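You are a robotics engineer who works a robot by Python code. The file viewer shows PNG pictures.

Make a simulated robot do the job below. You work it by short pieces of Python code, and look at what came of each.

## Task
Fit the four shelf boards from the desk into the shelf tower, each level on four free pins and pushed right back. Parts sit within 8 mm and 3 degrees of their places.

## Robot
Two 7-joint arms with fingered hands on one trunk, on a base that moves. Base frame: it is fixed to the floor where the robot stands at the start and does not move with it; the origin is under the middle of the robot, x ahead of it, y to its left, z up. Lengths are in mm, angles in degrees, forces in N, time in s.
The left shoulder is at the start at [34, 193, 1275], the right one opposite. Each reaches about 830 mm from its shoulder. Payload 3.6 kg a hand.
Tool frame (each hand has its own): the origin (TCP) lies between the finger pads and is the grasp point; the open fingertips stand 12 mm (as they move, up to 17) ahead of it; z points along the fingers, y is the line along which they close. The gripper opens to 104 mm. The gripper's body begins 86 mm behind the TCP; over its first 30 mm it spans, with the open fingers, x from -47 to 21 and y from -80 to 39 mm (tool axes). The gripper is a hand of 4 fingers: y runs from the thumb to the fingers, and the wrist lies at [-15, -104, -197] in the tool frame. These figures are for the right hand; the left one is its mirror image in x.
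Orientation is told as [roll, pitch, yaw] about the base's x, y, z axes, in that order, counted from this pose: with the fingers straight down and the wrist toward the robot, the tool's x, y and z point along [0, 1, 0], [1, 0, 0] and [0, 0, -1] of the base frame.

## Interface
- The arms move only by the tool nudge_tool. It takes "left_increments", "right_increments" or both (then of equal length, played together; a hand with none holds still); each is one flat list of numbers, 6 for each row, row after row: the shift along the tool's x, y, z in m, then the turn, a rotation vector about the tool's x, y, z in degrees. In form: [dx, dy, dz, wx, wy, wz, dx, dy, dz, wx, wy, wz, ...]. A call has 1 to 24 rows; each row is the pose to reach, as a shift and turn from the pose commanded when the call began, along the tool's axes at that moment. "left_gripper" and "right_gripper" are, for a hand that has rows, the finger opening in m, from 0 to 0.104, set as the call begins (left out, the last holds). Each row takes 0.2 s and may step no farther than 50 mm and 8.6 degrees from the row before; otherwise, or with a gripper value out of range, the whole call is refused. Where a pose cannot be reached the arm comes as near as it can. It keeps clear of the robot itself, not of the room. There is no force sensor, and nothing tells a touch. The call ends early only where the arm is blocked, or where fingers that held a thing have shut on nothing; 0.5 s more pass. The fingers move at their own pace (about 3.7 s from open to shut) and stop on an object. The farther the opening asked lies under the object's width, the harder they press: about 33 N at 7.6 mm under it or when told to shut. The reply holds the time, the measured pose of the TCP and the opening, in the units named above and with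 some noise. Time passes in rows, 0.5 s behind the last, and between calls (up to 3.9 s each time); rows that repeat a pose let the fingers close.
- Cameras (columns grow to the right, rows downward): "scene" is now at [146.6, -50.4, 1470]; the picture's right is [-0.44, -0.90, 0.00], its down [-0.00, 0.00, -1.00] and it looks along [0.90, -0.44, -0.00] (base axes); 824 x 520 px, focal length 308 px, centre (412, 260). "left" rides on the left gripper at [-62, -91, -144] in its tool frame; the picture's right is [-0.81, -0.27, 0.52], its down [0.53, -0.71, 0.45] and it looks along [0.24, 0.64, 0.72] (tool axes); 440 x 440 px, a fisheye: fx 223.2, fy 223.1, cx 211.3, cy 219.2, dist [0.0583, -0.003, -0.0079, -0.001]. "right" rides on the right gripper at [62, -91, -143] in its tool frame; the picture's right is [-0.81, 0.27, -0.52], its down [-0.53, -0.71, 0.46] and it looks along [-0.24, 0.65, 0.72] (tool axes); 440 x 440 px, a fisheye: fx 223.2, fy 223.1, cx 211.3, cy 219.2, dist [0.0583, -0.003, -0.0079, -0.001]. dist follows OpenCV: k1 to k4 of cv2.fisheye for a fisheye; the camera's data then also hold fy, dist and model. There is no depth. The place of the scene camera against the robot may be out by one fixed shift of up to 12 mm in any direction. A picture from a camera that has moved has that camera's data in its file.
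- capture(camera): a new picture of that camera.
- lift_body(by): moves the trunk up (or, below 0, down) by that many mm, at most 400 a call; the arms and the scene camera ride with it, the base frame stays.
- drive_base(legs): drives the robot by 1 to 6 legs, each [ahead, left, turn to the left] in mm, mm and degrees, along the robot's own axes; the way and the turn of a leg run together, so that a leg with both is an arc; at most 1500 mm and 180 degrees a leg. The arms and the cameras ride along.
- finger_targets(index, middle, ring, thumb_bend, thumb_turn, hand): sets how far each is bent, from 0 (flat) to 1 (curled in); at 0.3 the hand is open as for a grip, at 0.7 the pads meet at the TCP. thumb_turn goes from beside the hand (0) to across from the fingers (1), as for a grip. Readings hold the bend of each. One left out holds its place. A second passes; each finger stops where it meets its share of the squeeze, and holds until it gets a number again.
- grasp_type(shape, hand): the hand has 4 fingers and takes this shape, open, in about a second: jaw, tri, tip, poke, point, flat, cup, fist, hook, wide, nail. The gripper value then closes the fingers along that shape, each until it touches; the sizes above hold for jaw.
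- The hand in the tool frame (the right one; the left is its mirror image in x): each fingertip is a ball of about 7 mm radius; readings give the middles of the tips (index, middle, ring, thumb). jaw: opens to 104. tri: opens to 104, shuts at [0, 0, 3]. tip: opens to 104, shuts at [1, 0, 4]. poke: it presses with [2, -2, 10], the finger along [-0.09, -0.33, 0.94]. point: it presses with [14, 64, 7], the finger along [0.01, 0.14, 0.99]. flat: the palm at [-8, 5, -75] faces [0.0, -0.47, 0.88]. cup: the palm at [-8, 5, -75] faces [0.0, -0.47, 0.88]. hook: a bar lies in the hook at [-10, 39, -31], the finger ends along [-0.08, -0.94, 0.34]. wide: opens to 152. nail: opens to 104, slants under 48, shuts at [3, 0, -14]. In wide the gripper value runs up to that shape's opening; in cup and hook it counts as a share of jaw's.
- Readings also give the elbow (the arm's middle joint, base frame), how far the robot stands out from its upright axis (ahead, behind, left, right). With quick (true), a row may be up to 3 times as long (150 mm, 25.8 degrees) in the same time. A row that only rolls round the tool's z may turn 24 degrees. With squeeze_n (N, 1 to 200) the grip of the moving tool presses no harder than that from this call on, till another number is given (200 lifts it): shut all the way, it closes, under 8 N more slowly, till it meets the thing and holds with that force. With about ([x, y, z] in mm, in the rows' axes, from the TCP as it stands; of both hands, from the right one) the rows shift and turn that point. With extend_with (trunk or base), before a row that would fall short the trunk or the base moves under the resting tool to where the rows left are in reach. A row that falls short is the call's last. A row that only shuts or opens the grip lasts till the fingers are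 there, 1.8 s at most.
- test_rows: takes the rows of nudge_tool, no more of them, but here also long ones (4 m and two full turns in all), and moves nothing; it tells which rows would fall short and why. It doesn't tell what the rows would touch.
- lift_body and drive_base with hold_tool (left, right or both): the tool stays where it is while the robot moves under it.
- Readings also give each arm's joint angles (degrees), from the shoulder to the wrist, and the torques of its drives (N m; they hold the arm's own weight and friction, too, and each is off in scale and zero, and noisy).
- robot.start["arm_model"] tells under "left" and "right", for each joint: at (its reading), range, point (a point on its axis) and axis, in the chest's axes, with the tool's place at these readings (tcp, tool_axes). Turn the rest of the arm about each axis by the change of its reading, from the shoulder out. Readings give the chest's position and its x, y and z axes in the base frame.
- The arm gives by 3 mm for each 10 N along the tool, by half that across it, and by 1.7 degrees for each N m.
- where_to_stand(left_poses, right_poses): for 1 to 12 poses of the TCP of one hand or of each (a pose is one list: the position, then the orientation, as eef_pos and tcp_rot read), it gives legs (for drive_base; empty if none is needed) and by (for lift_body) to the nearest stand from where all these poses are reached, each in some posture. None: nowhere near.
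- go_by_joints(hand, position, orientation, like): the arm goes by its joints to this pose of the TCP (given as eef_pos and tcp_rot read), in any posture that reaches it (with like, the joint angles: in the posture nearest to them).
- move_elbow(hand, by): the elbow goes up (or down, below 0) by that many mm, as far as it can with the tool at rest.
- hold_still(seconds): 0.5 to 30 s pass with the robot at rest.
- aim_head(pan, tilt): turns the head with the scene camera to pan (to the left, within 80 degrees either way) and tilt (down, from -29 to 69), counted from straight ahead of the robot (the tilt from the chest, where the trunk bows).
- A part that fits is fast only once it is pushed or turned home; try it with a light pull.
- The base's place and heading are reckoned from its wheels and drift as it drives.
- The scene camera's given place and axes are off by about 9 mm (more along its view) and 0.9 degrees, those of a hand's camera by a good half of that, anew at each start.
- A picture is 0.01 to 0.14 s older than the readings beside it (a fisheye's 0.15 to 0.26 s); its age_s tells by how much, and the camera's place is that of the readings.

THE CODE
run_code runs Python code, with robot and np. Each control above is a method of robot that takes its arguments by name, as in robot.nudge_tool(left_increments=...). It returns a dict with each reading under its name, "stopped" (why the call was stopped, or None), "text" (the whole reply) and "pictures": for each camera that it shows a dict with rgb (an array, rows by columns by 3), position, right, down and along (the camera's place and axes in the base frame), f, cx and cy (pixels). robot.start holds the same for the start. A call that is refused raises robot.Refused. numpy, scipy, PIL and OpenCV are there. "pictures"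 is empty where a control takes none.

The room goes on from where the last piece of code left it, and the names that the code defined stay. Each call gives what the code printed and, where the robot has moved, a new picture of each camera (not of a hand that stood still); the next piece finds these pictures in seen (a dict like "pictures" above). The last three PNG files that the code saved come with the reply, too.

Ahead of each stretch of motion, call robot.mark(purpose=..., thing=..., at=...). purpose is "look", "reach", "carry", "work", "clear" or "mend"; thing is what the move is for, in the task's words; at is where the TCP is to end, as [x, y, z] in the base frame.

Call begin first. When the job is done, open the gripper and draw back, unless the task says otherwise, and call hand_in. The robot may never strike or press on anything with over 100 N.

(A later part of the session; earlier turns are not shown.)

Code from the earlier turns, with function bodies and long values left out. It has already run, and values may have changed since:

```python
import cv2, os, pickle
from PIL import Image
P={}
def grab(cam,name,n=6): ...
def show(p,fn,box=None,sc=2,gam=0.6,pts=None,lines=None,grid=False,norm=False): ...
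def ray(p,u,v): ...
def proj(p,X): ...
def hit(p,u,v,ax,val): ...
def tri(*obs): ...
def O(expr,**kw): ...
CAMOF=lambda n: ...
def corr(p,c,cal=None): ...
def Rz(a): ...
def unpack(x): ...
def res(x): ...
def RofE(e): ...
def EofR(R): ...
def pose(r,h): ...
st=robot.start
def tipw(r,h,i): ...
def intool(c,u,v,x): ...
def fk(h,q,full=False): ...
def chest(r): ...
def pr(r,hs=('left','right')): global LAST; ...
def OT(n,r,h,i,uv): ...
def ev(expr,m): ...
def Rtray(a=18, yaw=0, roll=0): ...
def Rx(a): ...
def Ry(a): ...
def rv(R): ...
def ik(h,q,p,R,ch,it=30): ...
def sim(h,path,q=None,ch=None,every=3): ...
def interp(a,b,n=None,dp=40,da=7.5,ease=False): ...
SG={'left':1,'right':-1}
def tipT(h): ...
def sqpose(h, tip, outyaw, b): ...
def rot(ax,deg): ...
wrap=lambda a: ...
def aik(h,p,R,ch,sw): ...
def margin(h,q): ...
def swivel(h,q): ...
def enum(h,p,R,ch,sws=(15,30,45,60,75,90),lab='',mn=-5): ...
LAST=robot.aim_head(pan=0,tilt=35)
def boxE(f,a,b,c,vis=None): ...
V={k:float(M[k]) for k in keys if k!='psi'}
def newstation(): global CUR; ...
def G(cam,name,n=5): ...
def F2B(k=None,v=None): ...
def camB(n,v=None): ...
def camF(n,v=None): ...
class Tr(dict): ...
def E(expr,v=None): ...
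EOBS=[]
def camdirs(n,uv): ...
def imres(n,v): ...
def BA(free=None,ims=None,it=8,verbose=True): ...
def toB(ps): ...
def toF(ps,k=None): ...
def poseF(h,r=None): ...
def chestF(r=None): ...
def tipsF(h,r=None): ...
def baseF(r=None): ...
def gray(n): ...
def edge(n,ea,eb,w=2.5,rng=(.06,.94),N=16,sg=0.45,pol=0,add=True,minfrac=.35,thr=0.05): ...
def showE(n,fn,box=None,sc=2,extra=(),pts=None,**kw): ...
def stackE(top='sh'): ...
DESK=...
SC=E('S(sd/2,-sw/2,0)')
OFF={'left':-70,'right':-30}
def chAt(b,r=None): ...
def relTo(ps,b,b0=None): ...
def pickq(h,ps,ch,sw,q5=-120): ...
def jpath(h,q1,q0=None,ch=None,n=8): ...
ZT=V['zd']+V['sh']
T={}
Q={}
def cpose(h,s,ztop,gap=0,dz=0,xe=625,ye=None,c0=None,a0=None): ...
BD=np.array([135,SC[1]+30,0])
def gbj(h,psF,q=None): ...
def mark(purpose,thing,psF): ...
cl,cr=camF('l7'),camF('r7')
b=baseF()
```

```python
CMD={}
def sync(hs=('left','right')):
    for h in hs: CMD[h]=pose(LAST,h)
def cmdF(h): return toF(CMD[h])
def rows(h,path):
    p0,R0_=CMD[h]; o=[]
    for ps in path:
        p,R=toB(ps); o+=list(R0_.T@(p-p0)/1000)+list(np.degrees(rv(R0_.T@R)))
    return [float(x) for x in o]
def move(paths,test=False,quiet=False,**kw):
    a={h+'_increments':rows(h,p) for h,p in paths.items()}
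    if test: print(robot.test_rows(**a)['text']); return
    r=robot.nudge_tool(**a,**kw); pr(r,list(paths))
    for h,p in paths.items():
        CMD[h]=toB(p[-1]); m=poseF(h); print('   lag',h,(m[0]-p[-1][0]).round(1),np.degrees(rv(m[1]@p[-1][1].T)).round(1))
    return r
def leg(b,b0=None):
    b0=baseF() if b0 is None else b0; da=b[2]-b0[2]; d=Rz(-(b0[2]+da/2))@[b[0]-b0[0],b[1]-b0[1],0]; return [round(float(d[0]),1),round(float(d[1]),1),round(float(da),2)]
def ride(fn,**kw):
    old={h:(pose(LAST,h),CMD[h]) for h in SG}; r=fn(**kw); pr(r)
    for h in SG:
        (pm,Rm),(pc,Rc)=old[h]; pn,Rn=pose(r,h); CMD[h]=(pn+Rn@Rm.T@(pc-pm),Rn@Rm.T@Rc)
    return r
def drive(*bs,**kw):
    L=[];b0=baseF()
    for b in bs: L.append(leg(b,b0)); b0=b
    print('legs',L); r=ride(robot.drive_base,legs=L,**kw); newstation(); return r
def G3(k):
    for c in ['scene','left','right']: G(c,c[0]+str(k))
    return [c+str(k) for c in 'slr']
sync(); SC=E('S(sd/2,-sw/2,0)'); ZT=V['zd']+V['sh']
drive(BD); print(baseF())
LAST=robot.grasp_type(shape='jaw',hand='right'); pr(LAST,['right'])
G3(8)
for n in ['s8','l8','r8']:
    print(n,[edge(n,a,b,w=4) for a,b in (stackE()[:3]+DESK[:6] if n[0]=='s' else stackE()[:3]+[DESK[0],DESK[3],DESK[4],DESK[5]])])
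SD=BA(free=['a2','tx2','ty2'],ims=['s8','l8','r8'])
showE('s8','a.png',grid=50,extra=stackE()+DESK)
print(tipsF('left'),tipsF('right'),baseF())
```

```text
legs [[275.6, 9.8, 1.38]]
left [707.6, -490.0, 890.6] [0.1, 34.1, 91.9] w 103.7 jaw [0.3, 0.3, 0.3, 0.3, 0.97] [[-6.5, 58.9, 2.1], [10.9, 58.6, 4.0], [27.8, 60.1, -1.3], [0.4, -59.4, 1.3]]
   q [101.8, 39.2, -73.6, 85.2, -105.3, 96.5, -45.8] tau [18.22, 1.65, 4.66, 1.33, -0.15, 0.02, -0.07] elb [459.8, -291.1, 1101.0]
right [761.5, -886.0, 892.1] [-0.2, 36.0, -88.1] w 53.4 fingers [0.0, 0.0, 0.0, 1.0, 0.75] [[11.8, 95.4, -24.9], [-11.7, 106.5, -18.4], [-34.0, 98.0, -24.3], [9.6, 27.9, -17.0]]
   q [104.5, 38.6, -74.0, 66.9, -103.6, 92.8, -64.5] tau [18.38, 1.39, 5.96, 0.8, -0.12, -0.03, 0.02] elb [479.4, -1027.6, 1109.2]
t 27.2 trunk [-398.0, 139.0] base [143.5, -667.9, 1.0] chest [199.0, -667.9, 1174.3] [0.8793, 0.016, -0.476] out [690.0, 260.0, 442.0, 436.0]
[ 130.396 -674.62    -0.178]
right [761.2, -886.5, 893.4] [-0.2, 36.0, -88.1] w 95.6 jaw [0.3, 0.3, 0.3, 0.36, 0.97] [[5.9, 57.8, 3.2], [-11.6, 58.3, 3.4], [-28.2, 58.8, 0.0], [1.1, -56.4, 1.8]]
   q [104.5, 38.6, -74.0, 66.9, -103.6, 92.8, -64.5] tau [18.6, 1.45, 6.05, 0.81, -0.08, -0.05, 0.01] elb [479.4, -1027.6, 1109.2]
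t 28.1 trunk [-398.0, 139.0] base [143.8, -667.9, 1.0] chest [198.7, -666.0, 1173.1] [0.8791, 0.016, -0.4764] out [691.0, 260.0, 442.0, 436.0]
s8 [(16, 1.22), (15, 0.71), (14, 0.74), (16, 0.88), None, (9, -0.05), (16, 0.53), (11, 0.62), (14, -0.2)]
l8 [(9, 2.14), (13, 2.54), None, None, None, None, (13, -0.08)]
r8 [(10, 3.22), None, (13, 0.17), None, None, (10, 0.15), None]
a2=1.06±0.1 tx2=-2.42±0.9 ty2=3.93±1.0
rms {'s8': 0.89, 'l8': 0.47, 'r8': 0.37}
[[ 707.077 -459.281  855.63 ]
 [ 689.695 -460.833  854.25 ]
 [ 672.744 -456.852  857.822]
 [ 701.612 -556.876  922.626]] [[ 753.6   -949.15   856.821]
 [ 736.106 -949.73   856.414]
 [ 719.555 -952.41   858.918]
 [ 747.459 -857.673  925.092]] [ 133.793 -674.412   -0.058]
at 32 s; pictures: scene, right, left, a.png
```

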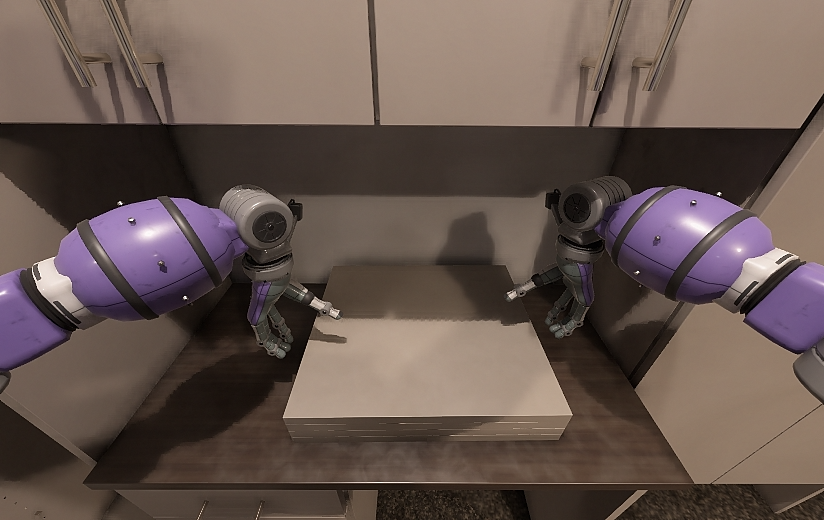

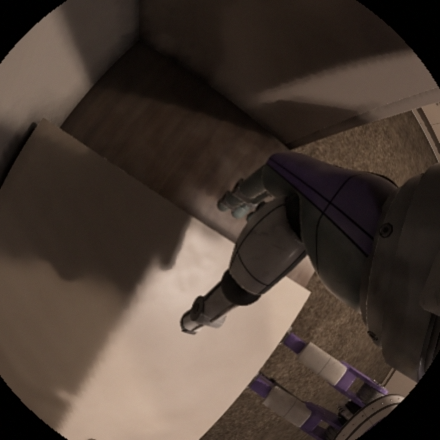

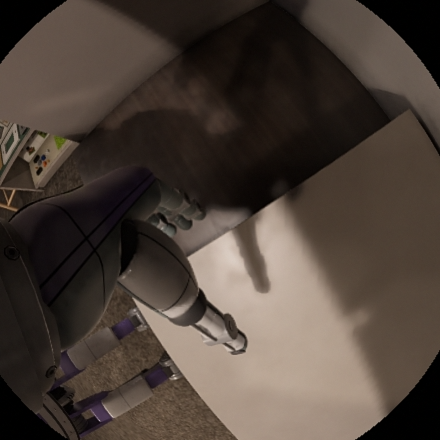

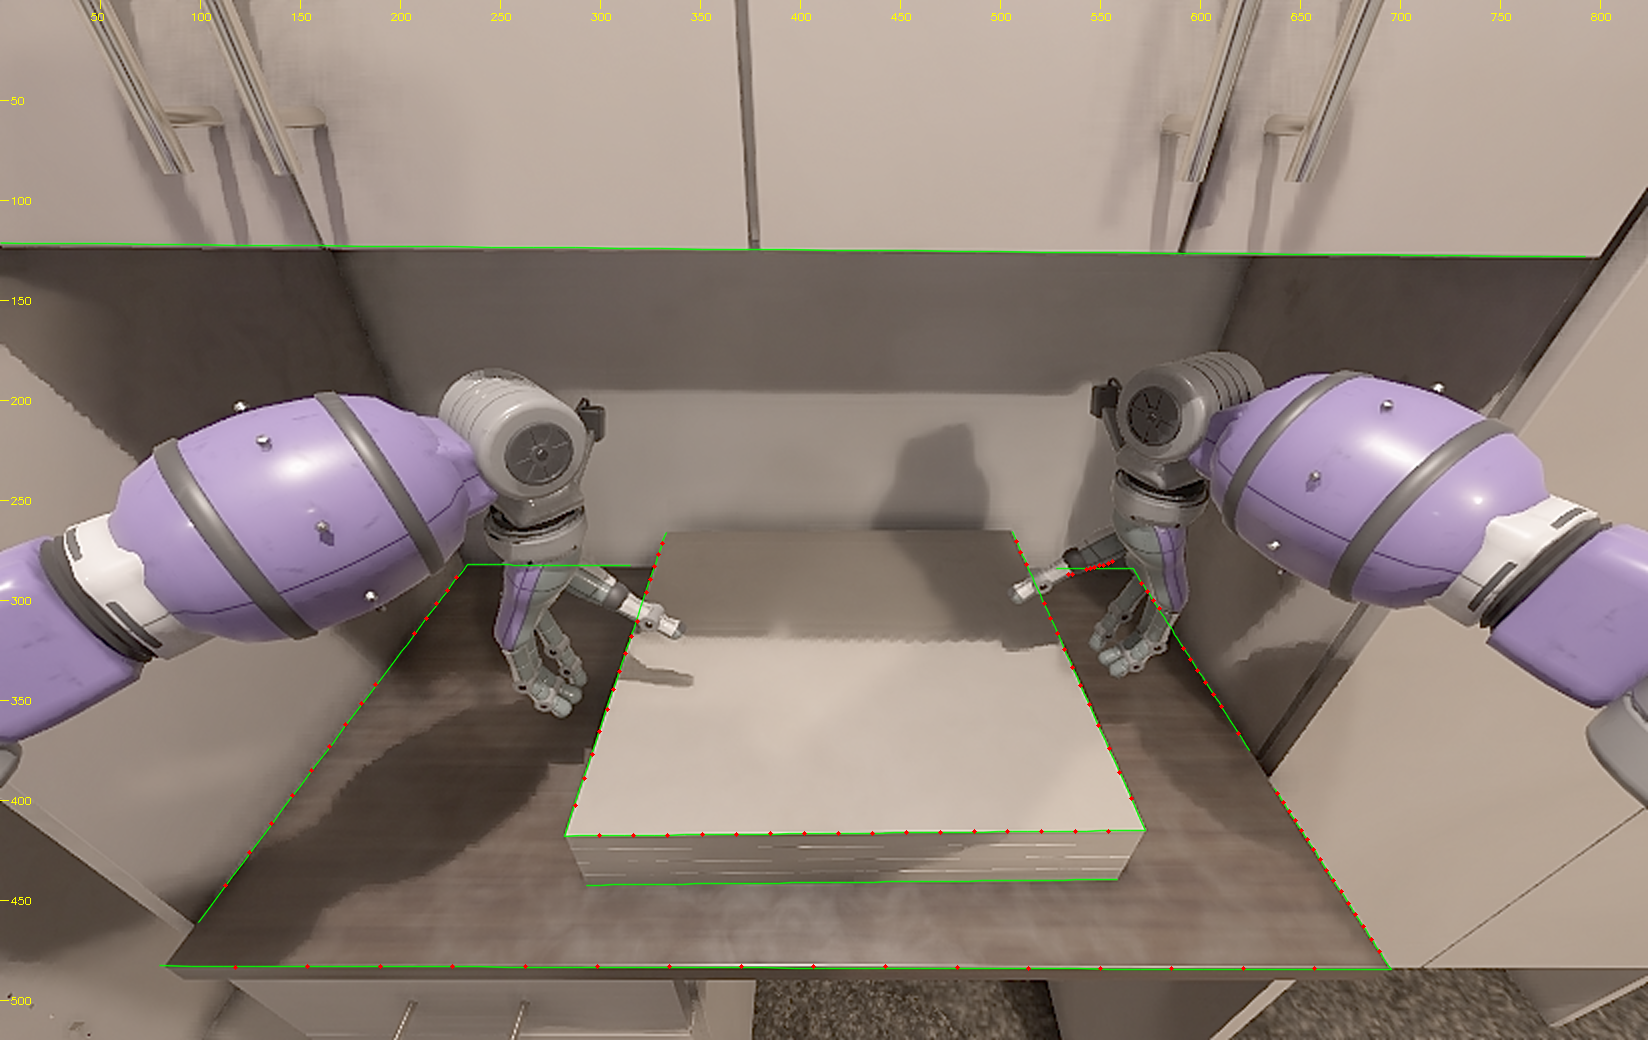

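```python
EOBS[:]=[o for o in EOBS if not(o[0] in('s8','s7') and o[1].startswith('xw'))]
print(edge('s8',*DESK[6],w=4),edge('s8',*stackE()[3],w=2),edge('s8','S(sd,0,sh)','S(sd,-sw,sh)',w=2))
SD=BA(verbose=False); print({k:round(V[k],2) for k in ['zd','sh','sw','sd','sx0','sy0','spsi','a2','tx2','ty2']})
SC=E('S(sd/2,-sw/2,0)'); ZT=V['zd']+V['sh']
LOG=[st]+[P[n]['st'] for n in ['s5','s6','s7','s8']]
def jac(h,r,pt=None):
    cp,cR=chestF(r); pp,RR,pts,axs=fk(h,r[h+'_joint angles'],True); X=pp+RR@(tipT(h) if pt is None else pt)
    return cR@np.cross(axs,X-pts).T, cR@axs.T
WJ=1/np.array([.5,.5,.25,.25,.08,.08,.05])
def dforce(h,r0,r1=None,pt=None):
    r1=r1 or LAST; Jv,Jw=jac(h,r1,pt); d=np.array(r1[h+'_joint torques'])-r0[h+'_joint torques']
    return np.linalg.lstsq(Jv.T*WJ[:,None],d*WJ,rcond=None)[0].round(1)
sync(); FREE=LAST
paths={h:interp(cmdF(h),cpose(h,0,ZT,gap=10,dz=2),n=3)+[cpose(h,0,ZT,gap=g) for g in (5,1,-2,-5)] for h in SG}
mark('reach','top shelf board',paths['left'][-1])
r=move(paths)
for h in SG: print(h,tipsF(h).round(1).tolist(),dforce(h,FREE))
G3(9); showE('s9','a.png',box=(230,230,630,460),sc=4,extra=stackE())
```

```text
(15, 0.41) (15, 0.42) (12, -0.38)
{'zd': np.float64(761.17), 'sh': np.float64(76.41), 'sw': np.float64(435.16), 'sd': np.float64(383.87), 'sx0': np.float64(571.61), 'sy0': np.float64(-489.36), 'spsi': np.float64(0.78), 'a2': np.float64(1.09), 'tx2': np.float64(-2.11), 'ty2': np.float64(2.9)}
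left [712.6, -514.8, 866.3] [0.1, 33.8, 91.9] w 103.9 jaw [0.29, 0.29, 0.3, 0.3, 0.97] [[-5.8, 59.6, 1.8], [11.1, 60.8, 3.0], [27.8, 60.1, -1.3], [0.4, -59.4, 1.3]]
   q [100.1, 35.2, -75.0, 82.5, -107.5, 94.4, -44.1] tau [18.99, -1.17, 4.6, 2.48, 0.23, -0.6, -0.06] elb [468.2, -312.4, 1087.1]
right [762.6, -862.7, 865.5] [-0.2, 35.9, -88.0] w 97.2 jaw [0.29, 0.29, 0.3, 0.35, 0.97] [[5.9, 59.7, 1.6], [-11.2, 61.3, 4.4], [-27.6, 60.1, -0.1], [0.4, -58.7, 1.1]]
   q [102.4, 35.4, -75.0, 65.7, -105.1, 90.3, -62.4] tau [18.77, -0.37, 5.94, 1.48, 0.53, -0.24, -0.02] elb [486.7, -1014.7, 1097.7]
t 34.1 trunk [-398.0, 139.0] base [143.8, -667.9, 1.0] chest [198.6, -665.9, 1173.1] [0.8791, 0.016, -0.4763] out [693.0, 260.0, 423.0, 422.0]
   lag left [0.1 0.9 0.3] [ 0.2  0.1 -0. ]
   lag right [-1.3 -1.2 -2.1] [-0.1  0.2  0.2]
left [[709.8, -482.6, 831.6], [692.9, -482.5, 830.0], [676.2, -480.9, 834.0], [705.0, -581.3, 898.3]] [ 0. -0. -0.]
right [[754.8, -927.3, 829.2], [737.6, -927.3, 826.0], [721.3, -929.2, 830.4], [747.7, -831.8, 899.0]] [-0.  0. -0.]
at 38 s; pictures: scene, right, left, a.png
```

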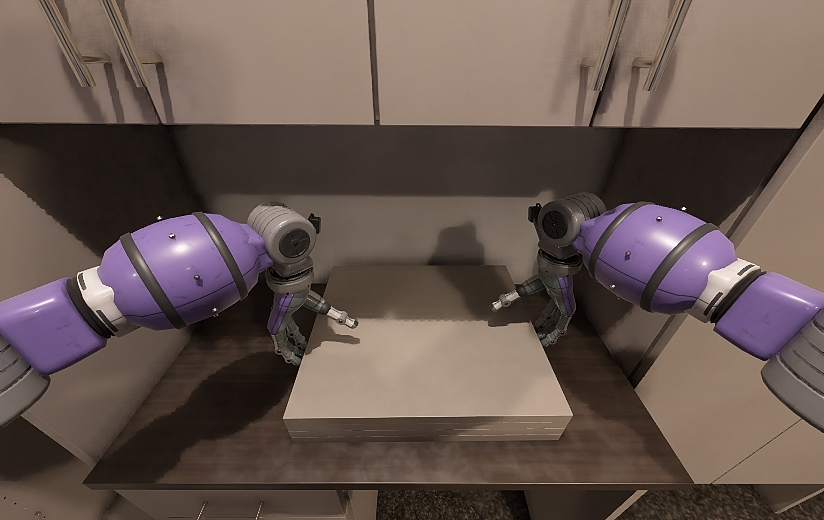

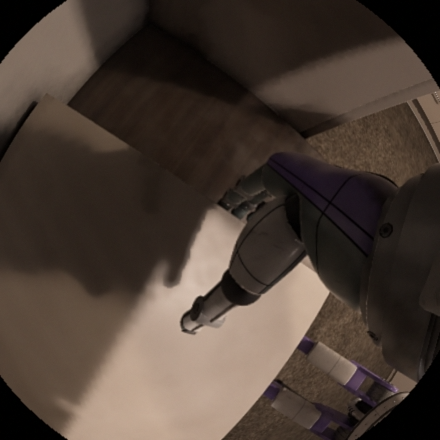

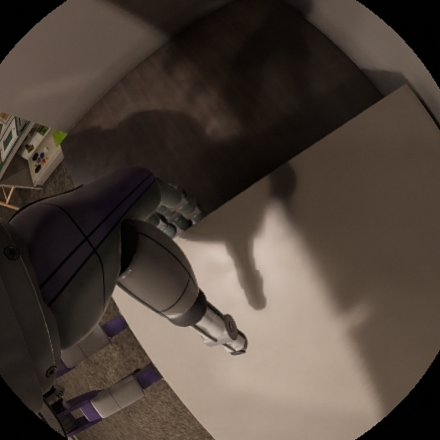

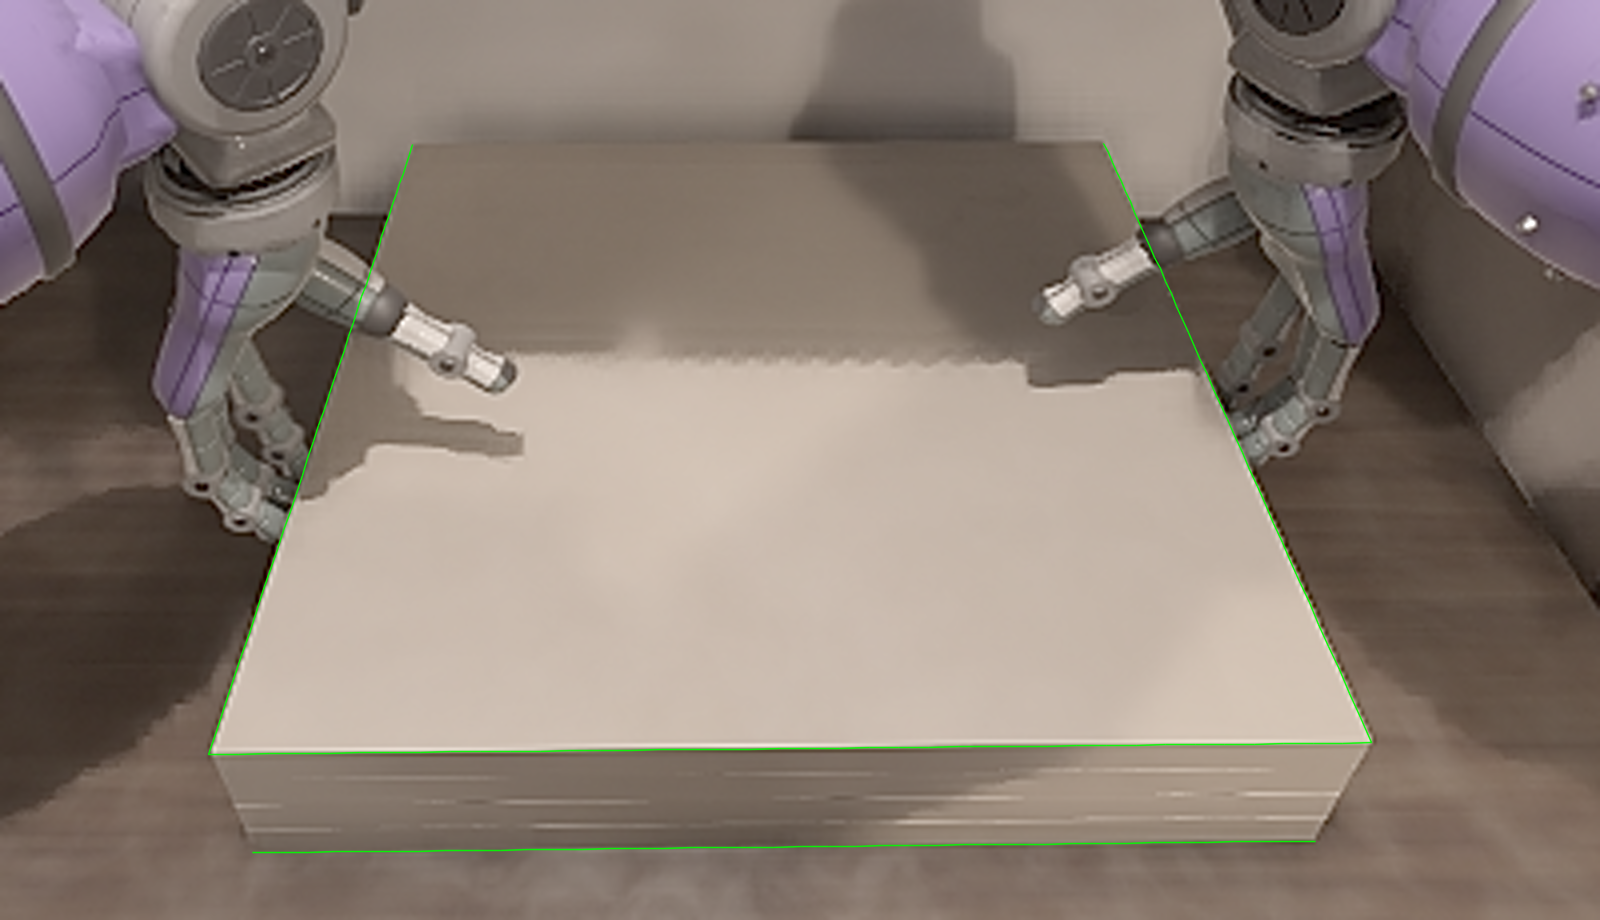

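```python
def dforce(h,r0,r1=None,pt=None):
    r1=r1 or LAST; Jv,Jw=jac(h,r1,pt); d=np.array(r1[h+'_joint torques'])-r0[h+'_joint torques']
    return np.linalg.lstsq(Jv.T/1000*WJ[:,None],d*WJ,rcond=None)[0].round(1)
for h in SG: print(h,dforce(h,FREE))
paths={h:[cpose(h,0,ZT,gap=g,dz=dz) for g,dz in ((-9,1),(-13,2))] for h in SG}
mark('work','top shelf board (turn it on the stack)',cpose('left',1,ZT))
r=move(paths)
for h in SG: print(h,tipsF(h).round(1).tolist(),dforce(h,FREE))
move({h:[cpose(h,s,ZT,gap=-13,dz=2) for s in np.linspace(0,1,21)[1:]] for h in SG},test=True)
```

```text
left [ 0.5 -3.  -0.1]
right [-0.5  2.4 -0.4]
left [713.0, -517.6, 866.9] [0.2, 33.1, 92.4] w 101.4 jaw [0.3, 0.28, 0.29, 0.29, 0.97] [[-5.8, 59.6, 1.8], [11.2, 62.1, 3.1], [28.4, 61.0, 0.4], [-0.1, -60.4, 1.7]]
   q [100.3, 34.5, -75.2, 82.4, -107.8, 95.1, -43.3] tau [20.83, -7.72, 6.47, 5.63, 1.5, -2.73, -0.33] elb [472.7, -315.2, 1084.7]
right [764.2, -861.8, 867.4] [-0.4, 34.8, -88.6] w 94.8 jaw [0.3, 0.28, 0.29, 0.35, 0.97] [[5.9, 59.7, 1.6], [-10.6, 61.8, 1.7], [-27.7, 61.8, 0.3], [0.4, -58.7, 1.1]]
   q [102.8, 34.9, -75.3, 65.9, -105.6, 91.1, -61.3] tau [20.5, -7.03, 8.25, 5.5, 2.79, -1.81, -0.15] elb [487.9, -1007.1, 1100.8]
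t 39.3 trunk [-398.0, 139.0] base [143.8, -667.9, 1.0] chest [199.1, -666.1, 1173.1] [0.8789, 0.016, -0.4767] out [694.0, 260.0, 420.0, 420.0]
   lag left [ 0.3  6.1 -1.1] [0.9 0.2 0.4]
   lag right [ 0.5 -8.3 -2.2] [-1.2  0.3 -0.2]
left [[709.8, -485.0, 832.8], [692.7, -483.9, 830.4], [675.5, -483.7, 833.3], [706.4, -585.5, 898.5]] [  2.6 -12.9   1.7]
right [[755.9, -927.2, 832.0], [739.4, -929.0, 830.8], [722.3, -930.0, 832.0], [749.9, -830.3, 900.0]] [ 0.4 13.5  2.4]
every row is in reach
left fingertips at the last pose, as now bent (base frame): [[423.0, -748.0, 834.0], [422.0, -765.0, 832.0], [422.0, -782.0, 836.0], [535.0, -752.0, 875.0]]
right fingertips at the last pose, as now bent (base frame): [[849.0, -699.0, 832.0], [851.0, -716.0, 831.0], [851.0, -733.0, 834.0], [738.0, -707.0, 874.0]]
at 40 s; pictures: scene, right, left
```

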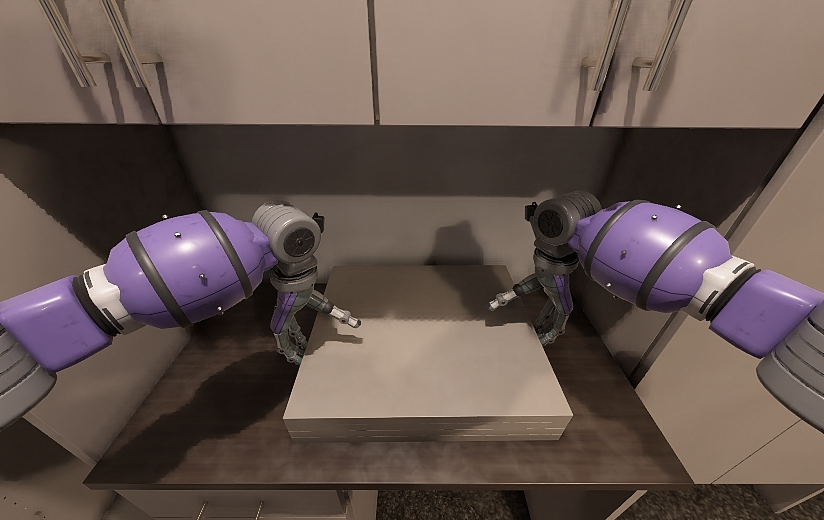

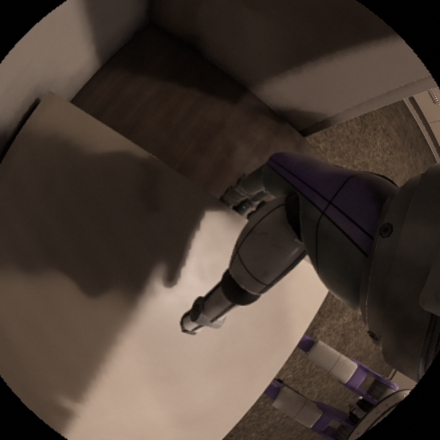

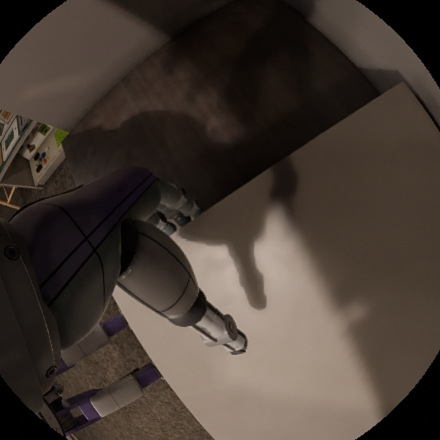

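```python
GP=-19
paths={h:[cpose(h,s,ZT,gap=GP,dz=3) for s in (0,.01,.03,.06,.09,.12,.15,.18,.2)] for h in SG}
r=move(paths)
for h in SG: print(h,tipsF(h).round(1).tolist(),dforce(h,FREE))
G3(10)
def setB(nm,c,yaw,pit=0,rol=0):
    V.update({nm+'x':float(c[0]),nm+'y':float(c[1]),nm+'z':float(c[2]),nm+'yaw':float(yaw),nm+'pit':float(pit),nm+'rol':float(rol)})
def boardE(nm,z='0'):
    c=lambda a,b:f"B('{nm}',{a}*sw/2,{b}*sd/2,{z})"
    return [(c(-1,1),c(-1,-1)),(c(-1,1),c(1,1)),(c(-1,-1),c(1,-1)),(c(1,1),c(1,-1))]
def cexp(s,ztop,xe=625):
    g=1-(1-s)**2.5; return np.array([SC[0]+(xe-SC[0])*g,SC[1],ztop]),V['spsi']+(90-V['spsi'])*s-90
setB('b10',*cexp(.2,ZT))
showE('s10','a.png',box=(200,200,650,520),sc=3.5,extra=boardE('b10')+stackE('sh*.75'))
```

```text
left [605.0, -552.4, 862.0] [-0.1, 26.3, 109.8] w 96.5 jaw [0.3, 0.29, 0.3, 0.29, 0.97] [[-5.8, 59.6, 1.8], [12.4, 60.7, 3.0], [27.7, 59.5, -0.1], [-0.2, -59.0, 2.3]]
   q [98.7, 37.0, -80.3, 108.7, -105.8, 103.4, -1.3] tau [21.33, -10.91, 10.1, 5.3, 0.07, -6.91, -0.32] elb [463.3, -305.4, 1078.9]
right [756.4, -859.0, 866.7] [-0.4, 33.2, -70.9] w 94.9 jaw [0.29, 0.29, 0.3, 0.35, 0.97] [[5.9, 59.7, 1.6], [-11.0, 60.8, 2.8], [-26.8, 60.0, -0.4], [0.4, -58.7, 1.1]]
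   q [103.5, 34.7, -77.0, 66.2, -106.5, 90.1, -78.1] tau [17.92, -12.47, 9.26, 9.62, 6.13, -1.44, -0.16] elb [488.9, -1008.0, 1101.5]
t 43.9 trunk [-398.0, 139.0] base [143.8, -667.9, 1.0] chest [199.9, -667.3, 1174.1] [0.879, 0.016, -0.4765] out [686.0, 260.0, 422.0, 418.0]
   lag left [-3.5  9.2 -1.9] [1.7 0.5 0.1]
   lag right [  3.4 -14.2  -3.4] [-2.2 -0.4 -0.4]
left [[585.1, -515.0, 834.0], [567.7, -520.4, 832.4], [553.1, -525.1, 835.7], [613.9, -617.7, 886.1]] [  8.3 -26.4   0.6]
right [[762.8, -921.0, 832.6], [746.8, -926.5, 831.1], [732.1, -932.5, 834.3], [727.0, -828.8, 897.9]] [-7.8 24.3  4.2]
at 48 s; pictures: scene, right, left, a.png
```

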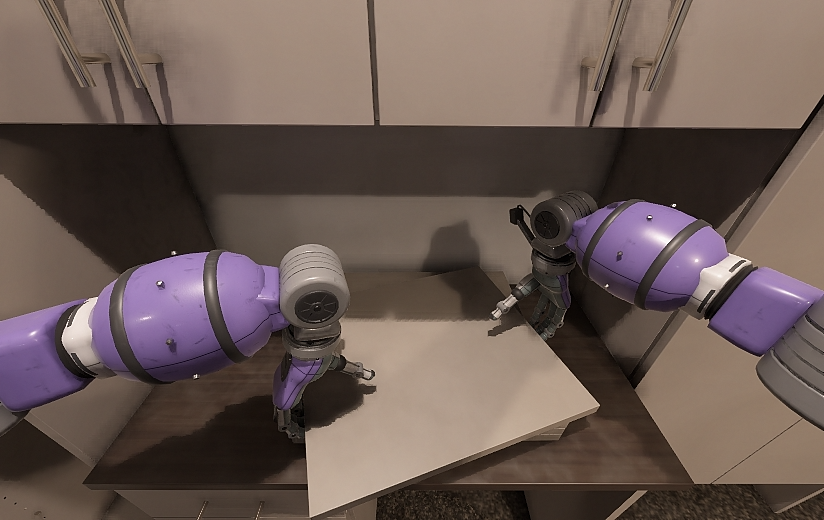

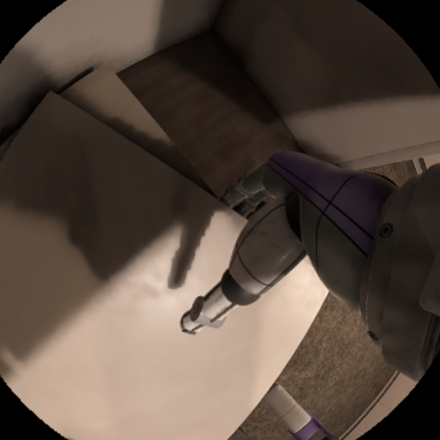

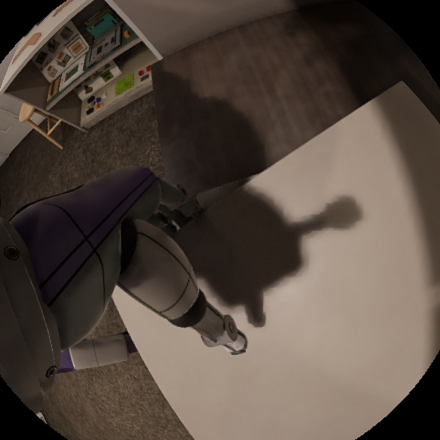

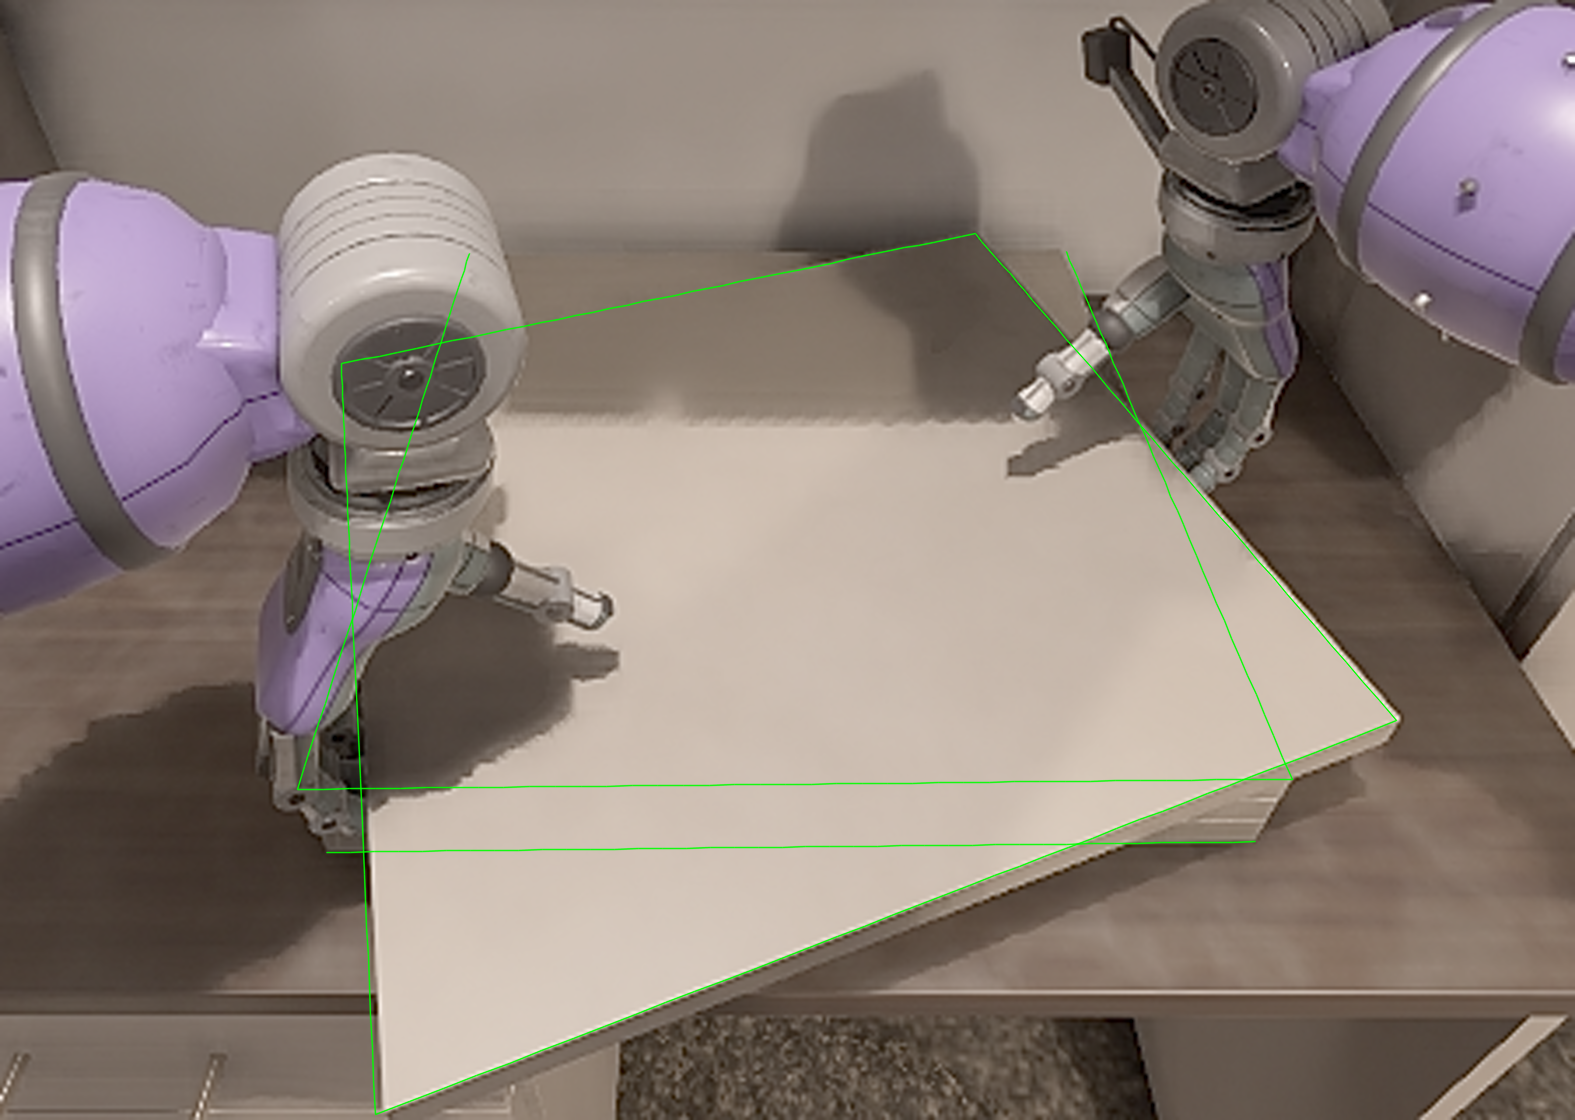

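```python
ss=[.22,.26]+list(np.arange(.31,.96,.05))+[.96,.99,1]
paths={h:[cpose(h,s,ZT,gap=-19+4*s,dz=3) for s in ss] for h in SG}
r=move(paths)
for h in SG: print(h,tipsF(h).round(1).tolist(),dforce(h,FREE))
G3(11)
setB('b11',*cexp(1,ZT))
showE('s11','a.png',box=(150,150,650,520),sc=3,extra=boardE('b11')+stackE('sh*.75'))
```

```text
left [470.6, -754.1, 854.2] [-0.3, 18.3, -179.9] w 101.5 jaw [0.3, 0.3, 0.3, 0.3, 0.97] [[-5.8, 59.6, 1.8], [10.8, 60.5, 3.7], [26.8, 59.3, 0.1], [0.7, -60.3, 2.1]]
   q [97.1, 2.9, -86.2, 101.1, -91.9, 94.5, 97.4] tau [28.37, 7.24, 8.74, -5.34, -4.9, 1.63, -0.38] elb [505.1, -481.7, 1052.4]
right [800.2, -707.9, 856.5] [0.3, 18.9, 1.6] w 94.8 jaw [0.3, 0.3, 0.3, 0.35, 0.97] [[5.9, 59.7, 1.6], [-11.5, 60.9, 3.8], [-28.2, 60.3, -0.3], [0.4, -58.7, 1.1]]
   q [106.7, 11.5, -83.9, 50.6, -112.8, 71.4, -139.1] tau [15.22, -2.41, 4.57, 4.84, 3.51, 5.41, -0.16] elb [527.1, -885.0, 1104.8]
t 53.8 trunk [-398.0, 139.0] base [143.8, -667.9, 1.0] chest [200.1, -667.4, 1174.5] [0.8791, 0.0161, -0.4763] out [739.0, 260.0, 260.0, 296.0]
   lag left [-11.1  -2.   -2.4] [ 0.3  1.7 -0.9]
   lag right [ 8.  -2.1 -0.1] [ 0.3 -1.1  0.4]
left [[402.3, -759.1, 833.8], [401.8, -775.7, 831.6], [401.6, -791.7, 835.4], [516.1, -767.5, 871.1]] [23.9  3.2  7.4]
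right [[844.6, -719.5, 835.7], [845.1, -736.9, 833.1], [846.0, -753.6, 837.1], [732.8, -726.0, 874.5]] [-31.2  -2.8  10. ]
at 58 s; pictures: scene, right, left, a.png
```

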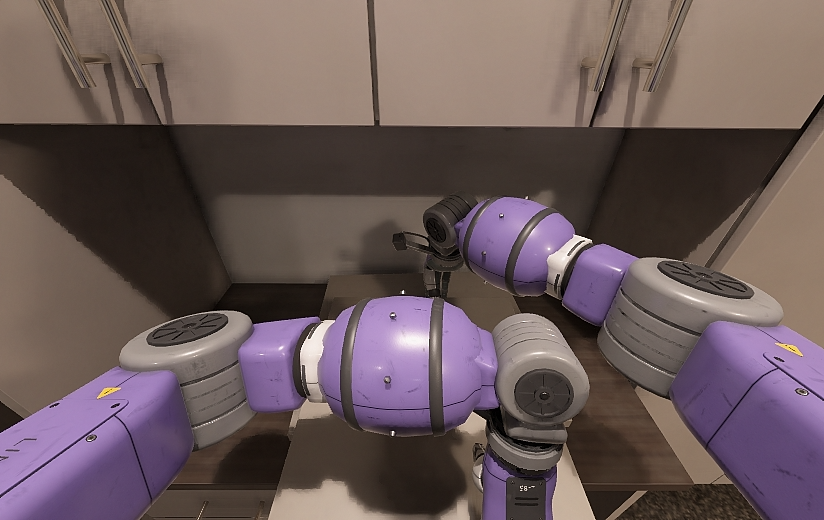

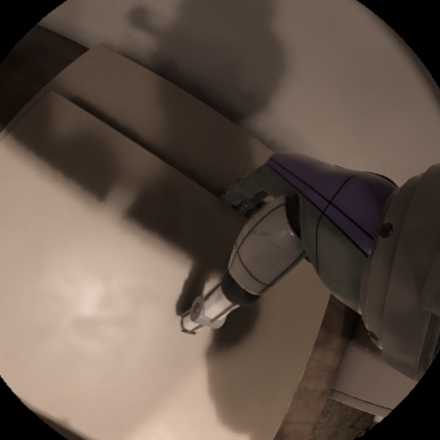

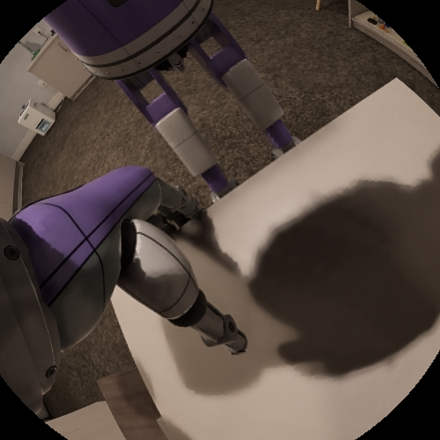

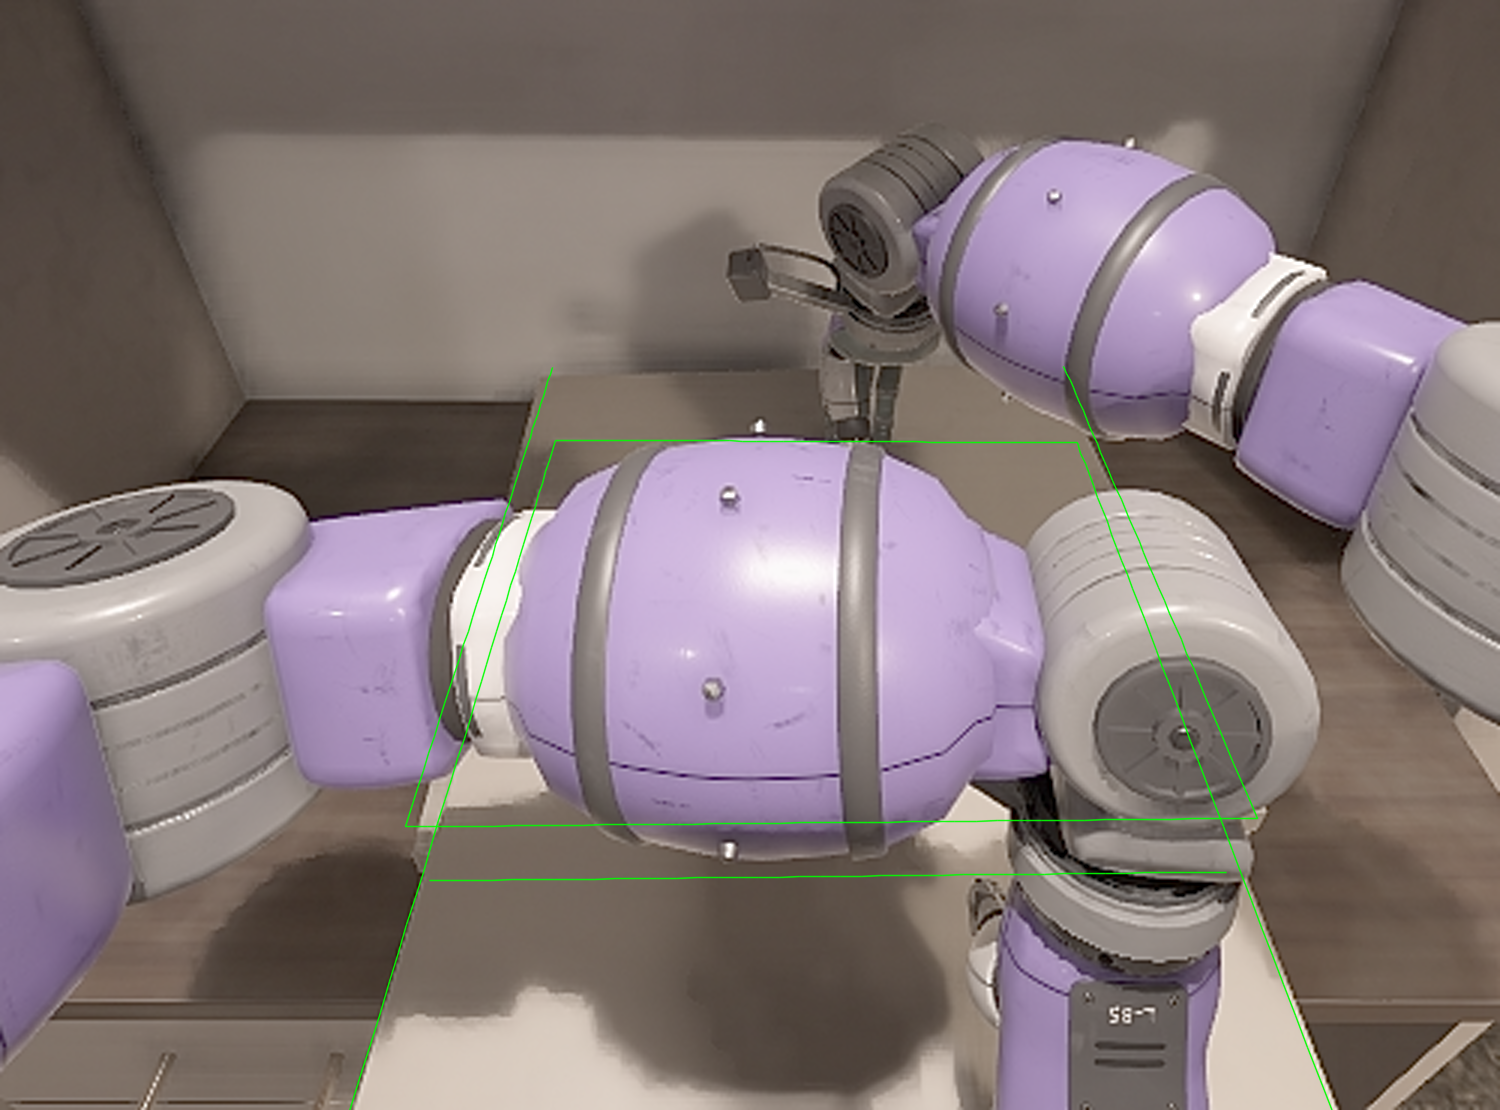

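```python
show('s6','a.png',box=(690,350,824,470),sc=8,grid=10)
show('s5','b.png',box=(660,330,824,430),sc=8,grid=10)
# ortho side view of the hand on the plane x=+5 (tool frame)
def side(n,h,x0,fn=None):
    p,R=pose(P[n]['st'],h); c=camB(n); ys=np.arange(-90,130,.25); zs=np.arange(30,-130,-.25); Y,Zz=np.meshgrid(ys,zs)
    X=p+np.c_[np.full(Y.size,x0),Y.ravel(),Zz.ravel()]@R.T; q=proj(c,X).reshape(*Y.shape,2).astype(np.float32)
    im=cv2.remap(P[n]['rgb'],q[...,0],q[...,1],cv2.INTER_CUBIC); im=(np.clip(im/255,0,1)**.6*255).astype(np.uint8).copy()
    for y in range(-80,130,20): cv2.line(im,((y+90)*4,0),((y+90)*4,640),(0,160,0),1); cv2.putText(im,str(y),((y+90)*4+2,12),0,.4,(255,255,0))
    for z in range(20,-130,-20): cv2.line(im,(0,(30-z)*4),(880,(30-z)*4),(0,160,0),1); cv2.putText(im,str(z),(0,(30-z)*4-2),0,.4,(255,255,0))
    return im
for n in ['s0','s1','s2','l0','r0']: P[n]['st']=st
Image.fromarray(np.vstack([np.hstack([side('s6','right',8),side('s3','right',10)]),np.hstack([side('s2','right',2),side('s7','right',5)])])).save('c.png')
```

```text
at 58 s; pictures: a.png, b.png, c.png
```

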